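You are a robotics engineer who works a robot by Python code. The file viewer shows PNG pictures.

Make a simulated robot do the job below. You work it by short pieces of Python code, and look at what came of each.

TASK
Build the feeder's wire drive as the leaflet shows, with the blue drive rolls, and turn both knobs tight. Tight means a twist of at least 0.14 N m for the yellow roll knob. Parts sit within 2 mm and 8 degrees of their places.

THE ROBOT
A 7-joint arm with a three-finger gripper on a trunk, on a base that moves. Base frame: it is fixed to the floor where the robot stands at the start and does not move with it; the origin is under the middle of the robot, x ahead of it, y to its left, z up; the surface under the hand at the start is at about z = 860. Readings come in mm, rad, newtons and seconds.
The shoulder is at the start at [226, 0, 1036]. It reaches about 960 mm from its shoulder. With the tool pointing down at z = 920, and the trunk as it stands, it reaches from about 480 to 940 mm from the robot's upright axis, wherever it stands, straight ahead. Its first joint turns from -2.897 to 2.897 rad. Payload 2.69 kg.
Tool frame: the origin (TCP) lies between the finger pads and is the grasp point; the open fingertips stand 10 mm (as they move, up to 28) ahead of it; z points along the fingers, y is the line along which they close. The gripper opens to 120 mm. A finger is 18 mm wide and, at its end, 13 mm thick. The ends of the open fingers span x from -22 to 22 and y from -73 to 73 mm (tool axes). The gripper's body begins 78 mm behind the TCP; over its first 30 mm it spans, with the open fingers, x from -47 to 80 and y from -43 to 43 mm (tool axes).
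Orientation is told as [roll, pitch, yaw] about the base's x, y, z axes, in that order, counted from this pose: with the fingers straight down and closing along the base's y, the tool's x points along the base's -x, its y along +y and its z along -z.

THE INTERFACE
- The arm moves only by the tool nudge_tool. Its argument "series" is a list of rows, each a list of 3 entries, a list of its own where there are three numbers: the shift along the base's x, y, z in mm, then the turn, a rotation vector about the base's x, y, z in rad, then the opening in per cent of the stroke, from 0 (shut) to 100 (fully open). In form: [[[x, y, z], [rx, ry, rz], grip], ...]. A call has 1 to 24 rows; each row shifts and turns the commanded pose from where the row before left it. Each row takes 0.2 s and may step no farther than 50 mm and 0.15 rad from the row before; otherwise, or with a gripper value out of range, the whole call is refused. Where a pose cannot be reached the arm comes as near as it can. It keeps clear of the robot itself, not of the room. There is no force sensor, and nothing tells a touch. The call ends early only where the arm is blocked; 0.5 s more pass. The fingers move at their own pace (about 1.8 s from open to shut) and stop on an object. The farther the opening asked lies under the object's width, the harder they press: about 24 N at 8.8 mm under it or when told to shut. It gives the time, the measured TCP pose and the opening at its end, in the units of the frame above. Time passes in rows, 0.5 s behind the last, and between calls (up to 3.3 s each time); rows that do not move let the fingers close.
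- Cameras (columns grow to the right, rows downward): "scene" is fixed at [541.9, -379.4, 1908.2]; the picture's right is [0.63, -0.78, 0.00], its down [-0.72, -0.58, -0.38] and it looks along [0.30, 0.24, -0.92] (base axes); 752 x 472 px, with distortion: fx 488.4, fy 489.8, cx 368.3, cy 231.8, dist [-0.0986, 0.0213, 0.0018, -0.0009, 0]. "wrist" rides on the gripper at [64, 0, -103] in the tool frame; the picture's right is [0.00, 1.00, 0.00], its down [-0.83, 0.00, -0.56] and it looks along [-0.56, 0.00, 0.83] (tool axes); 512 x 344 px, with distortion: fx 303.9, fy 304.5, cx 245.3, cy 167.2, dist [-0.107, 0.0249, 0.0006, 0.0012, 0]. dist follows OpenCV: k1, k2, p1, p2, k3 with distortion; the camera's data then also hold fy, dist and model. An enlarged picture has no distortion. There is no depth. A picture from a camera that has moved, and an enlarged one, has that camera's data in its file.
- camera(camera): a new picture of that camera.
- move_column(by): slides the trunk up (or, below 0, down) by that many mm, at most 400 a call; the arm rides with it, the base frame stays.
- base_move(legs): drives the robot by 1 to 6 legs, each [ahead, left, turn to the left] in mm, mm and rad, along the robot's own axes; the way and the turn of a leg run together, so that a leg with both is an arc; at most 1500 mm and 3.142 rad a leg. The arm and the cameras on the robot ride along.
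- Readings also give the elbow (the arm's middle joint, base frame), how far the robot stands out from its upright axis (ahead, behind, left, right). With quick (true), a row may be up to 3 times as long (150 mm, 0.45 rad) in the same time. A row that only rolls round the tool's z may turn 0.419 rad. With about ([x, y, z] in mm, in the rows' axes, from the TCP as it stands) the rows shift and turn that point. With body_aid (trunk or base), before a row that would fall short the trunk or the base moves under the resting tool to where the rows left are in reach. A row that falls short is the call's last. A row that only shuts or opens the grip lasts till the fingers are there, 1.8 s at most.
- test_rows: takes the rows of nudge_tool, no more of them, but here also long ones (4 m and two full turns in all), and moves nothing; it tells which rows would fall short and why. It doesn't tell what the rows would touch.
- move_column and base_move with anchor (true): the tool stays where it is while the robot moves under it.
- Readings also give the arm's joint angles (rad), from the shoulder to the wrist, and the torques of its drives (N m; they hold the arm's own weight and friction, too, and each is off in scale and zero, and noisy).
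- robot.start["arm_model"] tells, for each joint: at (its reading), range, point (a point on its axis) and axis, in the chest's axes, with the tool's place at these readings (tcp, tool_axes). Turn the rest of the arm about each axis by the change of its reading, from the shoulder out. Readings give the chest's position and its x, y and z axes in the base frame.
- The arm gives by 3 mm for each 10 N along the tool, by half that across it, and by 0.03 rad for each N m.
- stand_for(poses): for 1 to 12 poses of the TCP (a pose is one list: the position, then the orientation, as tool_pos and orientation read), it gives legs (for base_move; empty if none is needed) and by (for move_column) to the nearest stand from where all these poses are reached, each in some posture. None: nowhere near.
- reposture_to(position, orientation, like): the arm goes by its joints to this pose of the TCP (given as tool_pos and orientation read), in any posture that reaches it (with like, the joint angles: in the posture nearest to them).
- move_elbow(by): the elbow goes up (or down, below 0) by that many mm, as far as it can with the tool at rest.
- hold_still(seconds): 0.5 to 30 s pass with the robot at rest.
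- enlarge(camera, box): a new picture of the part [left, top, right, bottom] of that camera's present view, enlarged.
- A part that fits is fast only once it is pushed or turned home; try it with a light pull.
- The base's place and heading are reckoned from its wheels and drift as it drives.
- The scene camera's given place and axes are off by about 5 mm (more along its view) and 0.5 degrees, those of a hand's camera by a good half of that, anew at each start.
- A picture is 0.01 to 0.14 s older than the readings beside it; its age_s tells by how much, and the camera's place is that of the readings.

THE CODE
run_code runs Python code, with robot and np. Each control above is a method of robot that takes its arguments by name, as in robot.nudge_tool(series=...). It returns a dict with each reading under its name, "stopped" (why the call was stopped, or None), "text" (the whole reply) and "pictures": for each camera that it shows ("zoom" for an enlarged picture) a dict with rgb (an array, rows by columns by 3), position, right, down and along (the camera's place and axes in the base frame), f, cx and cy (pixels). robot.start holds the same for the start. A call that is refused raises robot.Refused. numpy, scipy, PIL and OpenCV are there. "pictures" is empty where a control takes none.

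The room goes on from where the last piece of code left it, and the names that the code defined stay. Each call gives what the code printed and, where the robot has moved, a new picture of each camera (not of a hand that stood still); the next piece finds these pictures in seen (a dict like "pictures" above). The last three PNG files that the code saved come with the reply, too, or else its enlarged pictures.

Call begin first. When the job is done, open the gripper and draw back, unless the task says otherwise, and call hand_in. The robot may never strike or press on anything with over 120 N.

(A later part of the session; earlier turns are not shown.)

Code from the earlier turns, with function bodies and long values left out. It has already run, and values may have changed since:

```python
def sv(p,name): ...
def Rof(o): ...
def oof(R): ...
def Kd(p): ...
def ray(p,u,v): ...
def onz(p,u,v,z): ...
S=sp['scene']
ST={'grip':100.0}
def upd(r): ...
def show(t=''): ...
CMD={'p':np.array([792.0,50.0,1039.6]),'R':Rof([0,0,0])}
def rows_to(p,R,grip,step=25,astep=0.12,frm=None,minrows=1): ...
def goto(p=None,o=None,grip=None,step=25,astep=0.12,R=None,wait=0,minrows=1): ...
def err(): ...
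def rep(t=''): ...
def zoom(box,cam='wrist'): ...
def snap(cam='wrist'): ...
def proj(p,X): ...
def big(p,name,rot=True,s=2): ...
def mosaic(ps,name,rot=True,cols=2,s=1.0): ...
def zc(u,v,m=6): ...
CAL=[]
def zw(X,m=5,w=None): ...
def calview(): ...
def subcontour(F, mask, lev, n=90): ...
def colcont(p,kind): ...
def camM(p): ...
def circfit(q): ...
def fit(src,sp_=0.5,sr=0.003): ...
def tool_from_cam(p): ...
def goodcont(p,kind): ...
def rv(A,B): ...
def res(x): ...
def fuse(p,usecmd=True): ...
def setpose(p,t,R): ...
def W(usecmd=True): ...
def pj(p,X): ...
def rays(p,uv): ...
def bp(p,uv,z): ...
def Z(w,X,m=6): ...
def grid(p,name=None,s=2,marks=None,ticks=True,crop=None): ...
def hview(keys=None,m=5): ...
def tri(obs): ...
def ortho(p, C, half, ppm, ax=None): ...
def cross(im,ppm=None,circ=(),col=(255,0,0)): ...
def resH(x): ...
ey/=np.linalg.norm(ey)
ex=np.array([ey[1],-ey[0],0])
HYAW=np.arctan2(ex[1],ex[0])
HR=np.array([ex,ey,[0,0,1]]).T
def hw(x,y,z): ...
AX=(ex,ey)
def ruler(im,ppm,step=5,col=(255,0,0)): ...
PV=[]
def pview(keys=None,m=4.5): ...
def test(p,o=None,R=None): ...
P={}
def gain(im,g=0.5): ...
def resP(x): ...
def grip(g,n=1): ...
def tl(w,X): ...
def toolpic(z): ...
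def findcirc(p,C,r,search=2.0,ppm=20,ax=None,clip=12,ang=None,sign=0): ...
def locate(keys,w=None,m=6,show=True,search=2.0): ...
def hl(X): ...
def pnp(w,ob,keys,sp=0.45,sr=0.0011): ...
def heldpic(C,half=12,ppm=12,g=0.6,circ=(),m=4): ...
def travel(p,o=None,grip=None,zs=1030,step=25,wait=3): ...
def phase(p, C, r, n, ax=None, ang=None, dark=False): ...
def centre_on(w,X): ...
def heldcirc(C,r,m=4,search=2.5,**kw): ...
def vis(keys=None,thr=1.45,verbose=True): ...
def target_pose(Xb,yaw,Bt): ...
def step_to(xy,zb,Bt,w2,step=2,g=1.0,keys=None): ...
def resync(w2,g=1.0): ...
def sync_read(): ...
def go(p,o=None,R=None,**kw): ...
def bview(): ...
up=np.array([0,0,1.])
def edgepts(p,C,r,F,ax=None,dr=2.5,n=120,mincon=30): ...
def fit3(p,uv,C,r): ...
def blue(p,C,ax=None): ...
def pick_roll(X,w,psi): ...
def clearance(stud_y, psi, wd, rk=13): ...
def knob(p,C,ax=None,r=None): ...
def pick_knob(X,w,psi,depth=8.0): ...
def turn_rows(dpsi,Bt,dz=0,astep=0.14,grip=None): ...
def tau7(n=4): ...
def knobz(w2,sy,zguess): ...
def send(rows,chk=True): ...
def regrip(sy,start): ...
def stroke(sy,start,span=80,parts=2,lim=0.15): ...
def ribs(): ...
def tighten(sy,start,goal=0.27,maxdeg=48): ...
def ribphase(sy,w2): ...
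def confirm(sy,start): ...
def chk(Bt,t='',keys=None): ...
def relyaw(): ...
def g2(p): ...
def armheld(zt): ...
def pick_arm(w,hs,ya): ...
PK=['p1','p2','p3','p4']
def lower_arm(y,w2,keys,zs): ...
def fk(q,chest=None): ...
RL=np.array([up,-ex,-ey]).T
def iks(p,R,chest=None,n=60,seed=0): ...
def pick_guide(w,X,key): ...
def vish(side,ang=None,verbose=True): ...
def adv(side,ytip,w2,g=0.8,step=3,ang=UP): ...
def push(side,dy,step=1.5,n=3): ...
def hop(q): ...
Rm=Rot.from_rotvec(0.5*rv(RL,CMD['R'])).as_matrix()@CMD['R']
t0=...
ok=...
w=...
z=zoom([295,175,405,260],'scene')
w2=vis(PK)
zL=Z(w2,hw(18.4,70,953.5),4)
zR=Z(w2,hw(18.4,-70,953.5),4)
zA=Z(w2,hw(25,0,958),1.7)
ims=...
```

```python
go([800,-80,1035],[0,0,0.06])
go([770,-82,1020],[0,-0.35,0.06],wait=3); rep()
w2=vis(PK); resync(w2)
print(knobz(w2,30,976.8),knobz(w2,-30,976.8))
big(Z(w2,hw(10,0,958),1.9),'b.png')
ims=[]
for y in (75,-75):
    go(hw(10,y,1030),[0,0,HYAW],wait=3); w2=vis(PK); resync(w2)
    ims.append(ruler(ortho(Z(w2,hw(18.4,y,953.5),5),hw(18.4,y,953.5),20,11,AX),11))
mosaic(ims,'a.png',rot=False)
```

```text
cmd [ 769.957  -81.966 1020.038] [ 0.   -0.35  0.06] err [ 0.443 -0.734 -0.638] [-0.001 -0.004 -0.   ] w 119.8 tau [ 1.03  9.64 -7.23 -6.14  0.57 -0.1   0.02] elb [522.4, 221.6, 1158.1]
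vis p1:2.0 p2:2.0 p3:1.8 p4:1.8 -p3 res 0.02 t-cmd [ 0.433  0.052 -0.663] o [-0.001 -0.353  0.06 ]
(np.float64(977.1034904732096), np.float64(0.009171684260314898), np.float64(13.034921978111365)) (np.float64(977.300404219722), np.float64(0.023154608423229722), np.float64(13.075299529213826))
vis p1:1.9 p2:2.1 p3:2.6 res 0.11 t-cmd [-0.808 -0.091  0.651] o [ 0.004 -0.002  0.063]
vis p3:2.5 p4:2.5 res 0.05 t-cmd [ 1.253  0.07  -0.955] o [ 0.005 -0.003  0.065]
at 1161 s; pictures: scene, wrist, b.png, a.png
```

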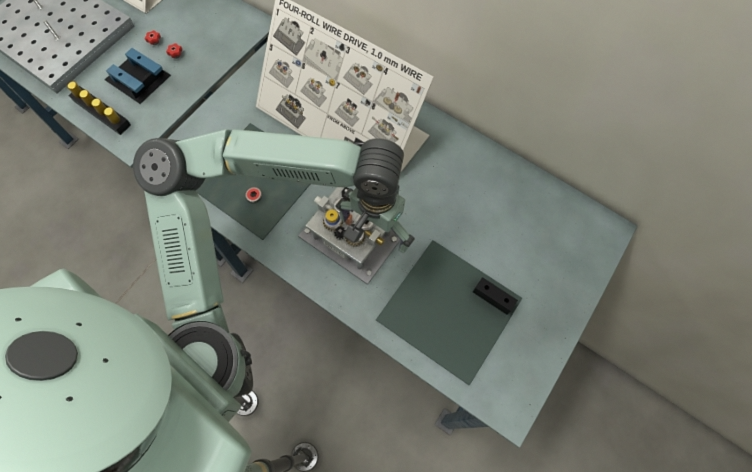

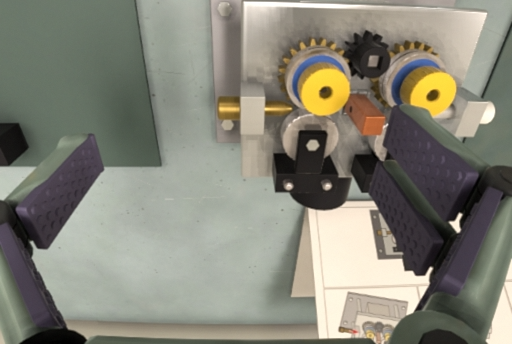

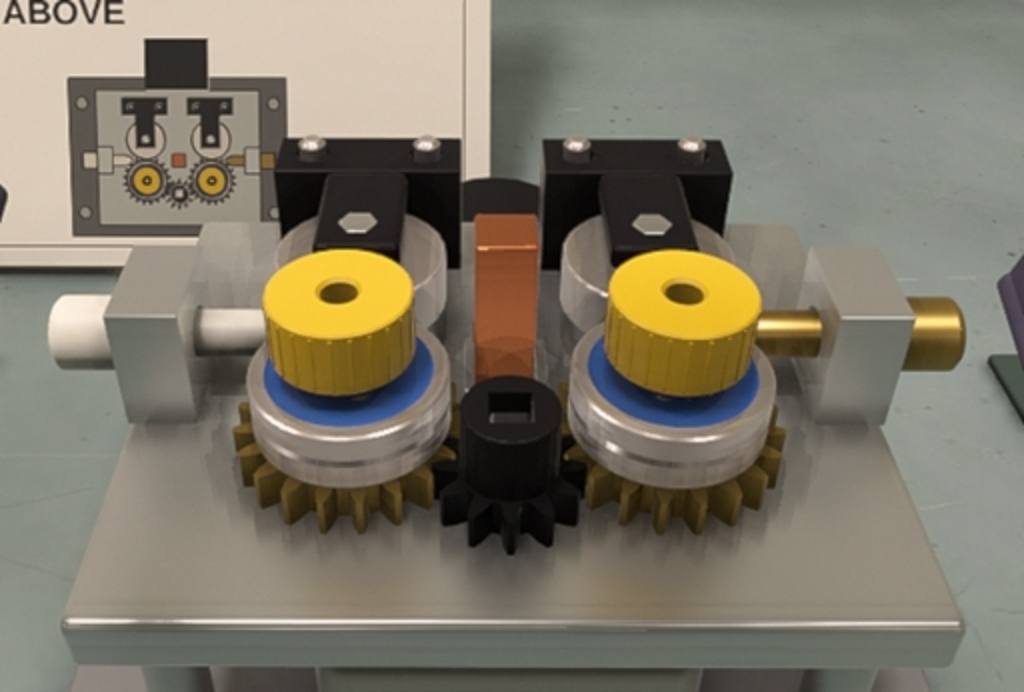

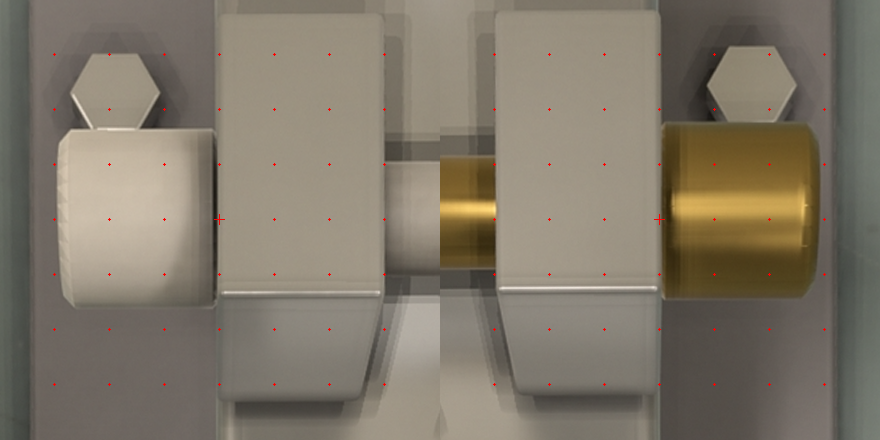

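```python
go([800,-100,1040],[0,0,HYAW])
p=hw(-95,0,965); o=[0,-0.85,HYAW]
print(test([p[0],p[1],1040],o))
go([p[0],p[1],1040],o); rep()
go([p[0],p[1],950],o,step=12,wait=3); rep()
w=W(False); print(hl(w['o']))
ims=[gain(Z(w,hw(0,y,962),6)['rgb'],0.7) for y in (30,-30)]
z=CAL[16]['knobL'] if CAL[16]['knobL'] is not None else CAL[7]['knobL']
ims.append(gain(z['rgb'],0.7))
mosaic(ims,'a.png',cols=3)
```

```text
would fall short: row 1 (row 1: joint 4 at its end (1 is at the shoulder); short by 23.0 mm and 0.297 rad; the last pose is in reach with the trunk moved by -100.0 mm; with body_aid the robot looks for a place from which the rows are in reach)
would fall short: row 1 (row 1: joint 4 at its end (1 is at the shoulder); short by 23.0 mm and 0.297 rad; the last pose is in reach with the trunk moved by -100.0 mm; with body_aid the robot looks for a place from which the rows are in reach)
Traceback (most recent call last):
  File "code118", line 5, in <module>
    go([p[0],p[1],1040],o); rep()
    ~~^^^^^^^^^^^^^^^^^^^^
  File "code53", line 8, in go
    if 'every row' not in t: print(t); raise RuntimeError('reach')
                                       ^^^^^^^^^^^^^^^^^^^^^^^^^^^
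RuntimeError: reach
at 1162 s; pictures: scene, wrist
```

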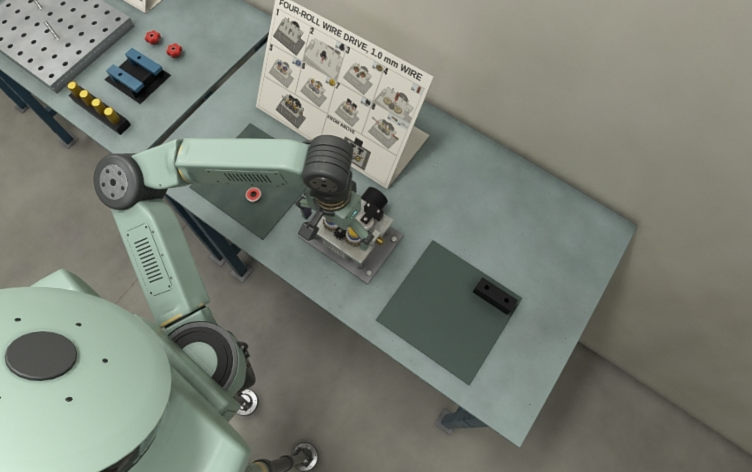

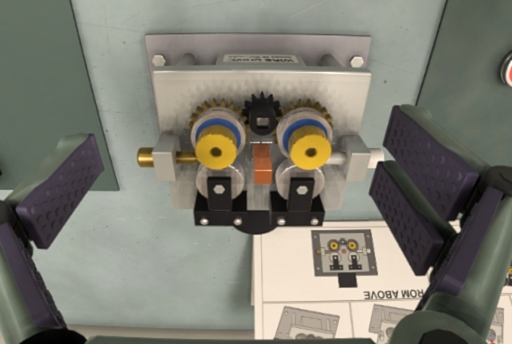

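```python
go([830,0,1060],[0,0,0.5])
go(hw(0,170,1070),[0,0,HYAW+np.pi/2]); 
go(hw(0,170,1065),R=Rm,astep=0.1)
go(hw(0,170,1050),R=RL,astep=0.1,wait=1); rep()
if ST['r']['elbow'][2]<1110:
    upd(robot.move_elbow(by=1130-ST['r']['elbow'][2])); rep()
go(hw(-8,160,950),step=12,wait=3); rep()
w=W(False); print(hl(w['o']))
z1=Z(w,hw(0,30,963),6)
zm=PV[0]['knobR']; d=zm['o']-P['knobR']; d[2]=0; d/=np.linalg.norm(d); sd_=np.cross(up,d)
ims=[gain(z1['rgb'],0.7),gain(ruler(ortho(zm,P['knobR']+13*d+[0,0,-10],14,12,(up,-sd_)),12),0.7)]
d=z1['o']-hw(0,30,977); d[2]=0; d/=np.linalg.norm(d); sd_=np.cross(up,d)
ims.append(gain(ruler(ortho(z1,hw(0,30,967)+13*d,14,12,(up,-sd_)),12),0.7))
mosaic(ims,'a.png',rot=False,cols=3)
```

```text
cmd [ 819.835   86.265 1049.971] [-2.379  1.57  -0.746] err [-1.135  0.335  1.729] [ 0.001 -0.005  0.002] w 119.8 tau [ 0.29 17.22 -9.76  2.09 -1.45 -0.53 -0.06] elb [477.9, 233.2, 925.7]
 cmd [ 819.835   86.265 1049.971] [-2.379  1.57  -0.746] err [-1.235  0.335  1.529] [ 0.001 -0.003  0.002] w 119.8 tau [  0.25  17.2  -11.02  -2.45  -1.63   0.4   -0.14] elb [458.6, 241.8, 1121.3]
 cmd [812.535  75.865 949.971] [-2.379  1.57  -0.746] err [-0.035  1.135  0.529] [ 0.003 -0.006  0.002] w 119.8 tau [  0.09  18.   -10.57  -1.14  -1.57   0.52  -0.08] elb [460.7, 248.7, 1072.6]
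[ -10.822  261.508 1016.096]
at 1174 s; pictures: scene, wrist, a.png
```

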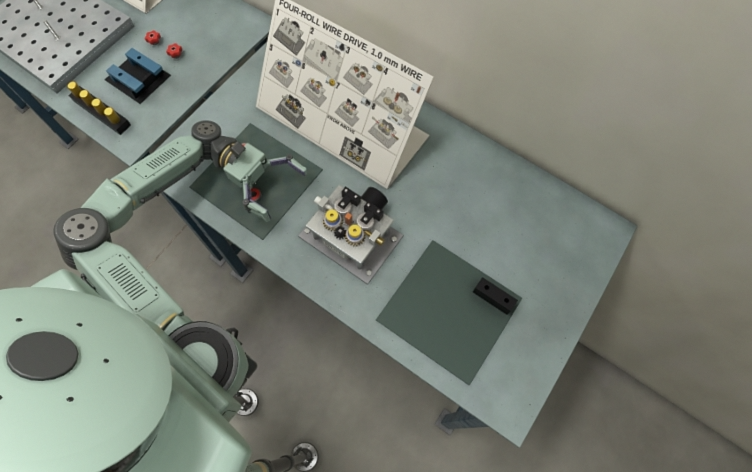

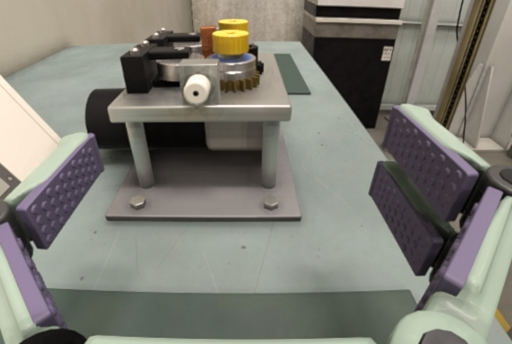

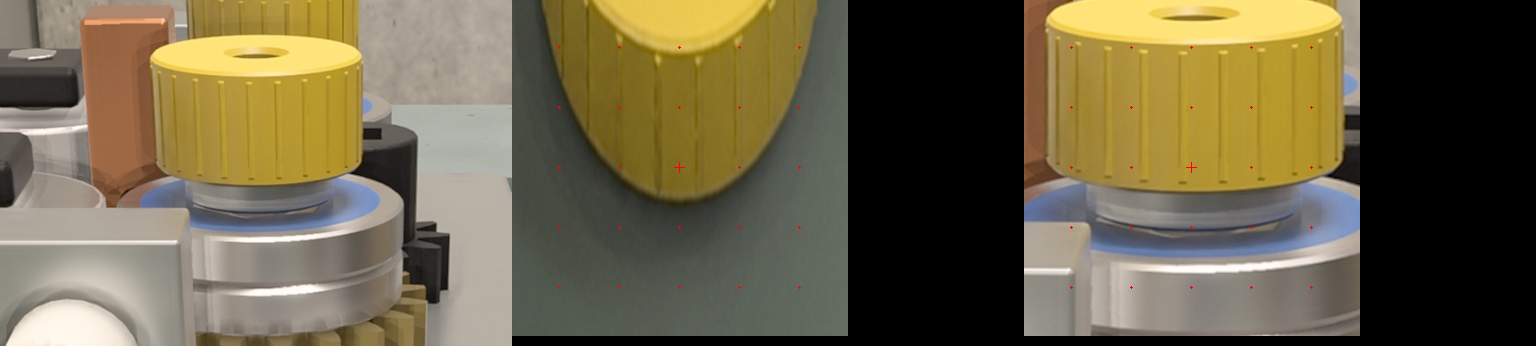

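```python
go(hw(-8,160,1070),step=15)
go(hw(-20,170,1085),R=Rm,astep=0.1)
go([740,120,1090],[0,0,HYAW+np.pi/2],astep=0.1,wait=3); rep()
s1=snap('scene'); a=np.asarray(S['rgb']).astype(float); b=np.asarray(s1['rgb']).astype(float)
z=zoom([290,170,410,290],'scene'); sv(z,'b.png')
sv({'rgb':np.clip(abs(a-b)*3,0,255)},'a.png')
```

```text
cmd [ 740.035  119.965 1089.971] [0.    0.    1.633] err [0.165 0.135 0.129] [-0.002 -0.    -0.001] w 119.8 tau [ 0.94 13.26 -8.53 -4.92 -0.03  0.03 -0.01] elb [422.1, 216.3, 1185.8]
at 1181 s; pictures: scene, wrist, b.png, a.png
```

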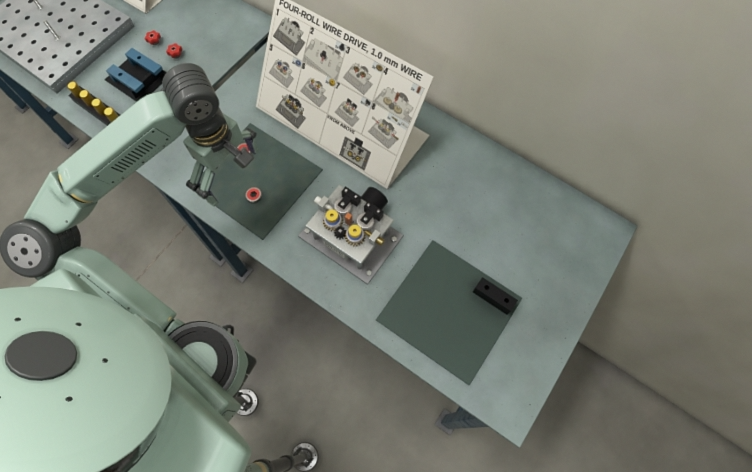

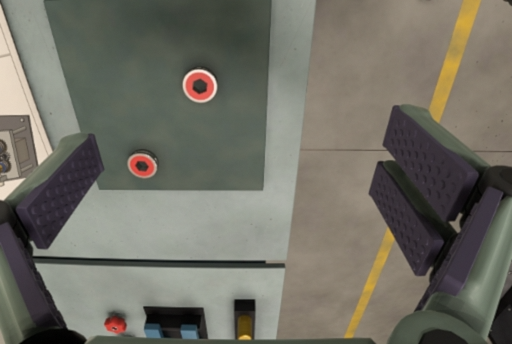

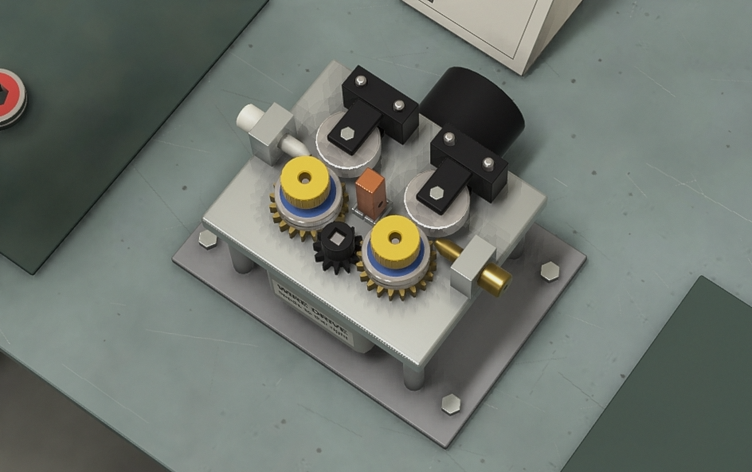

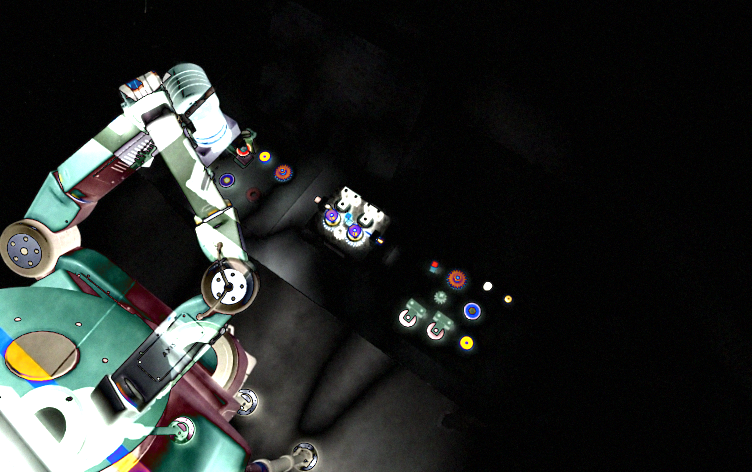

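Request:
hand_in()

```text
Handed in.
```

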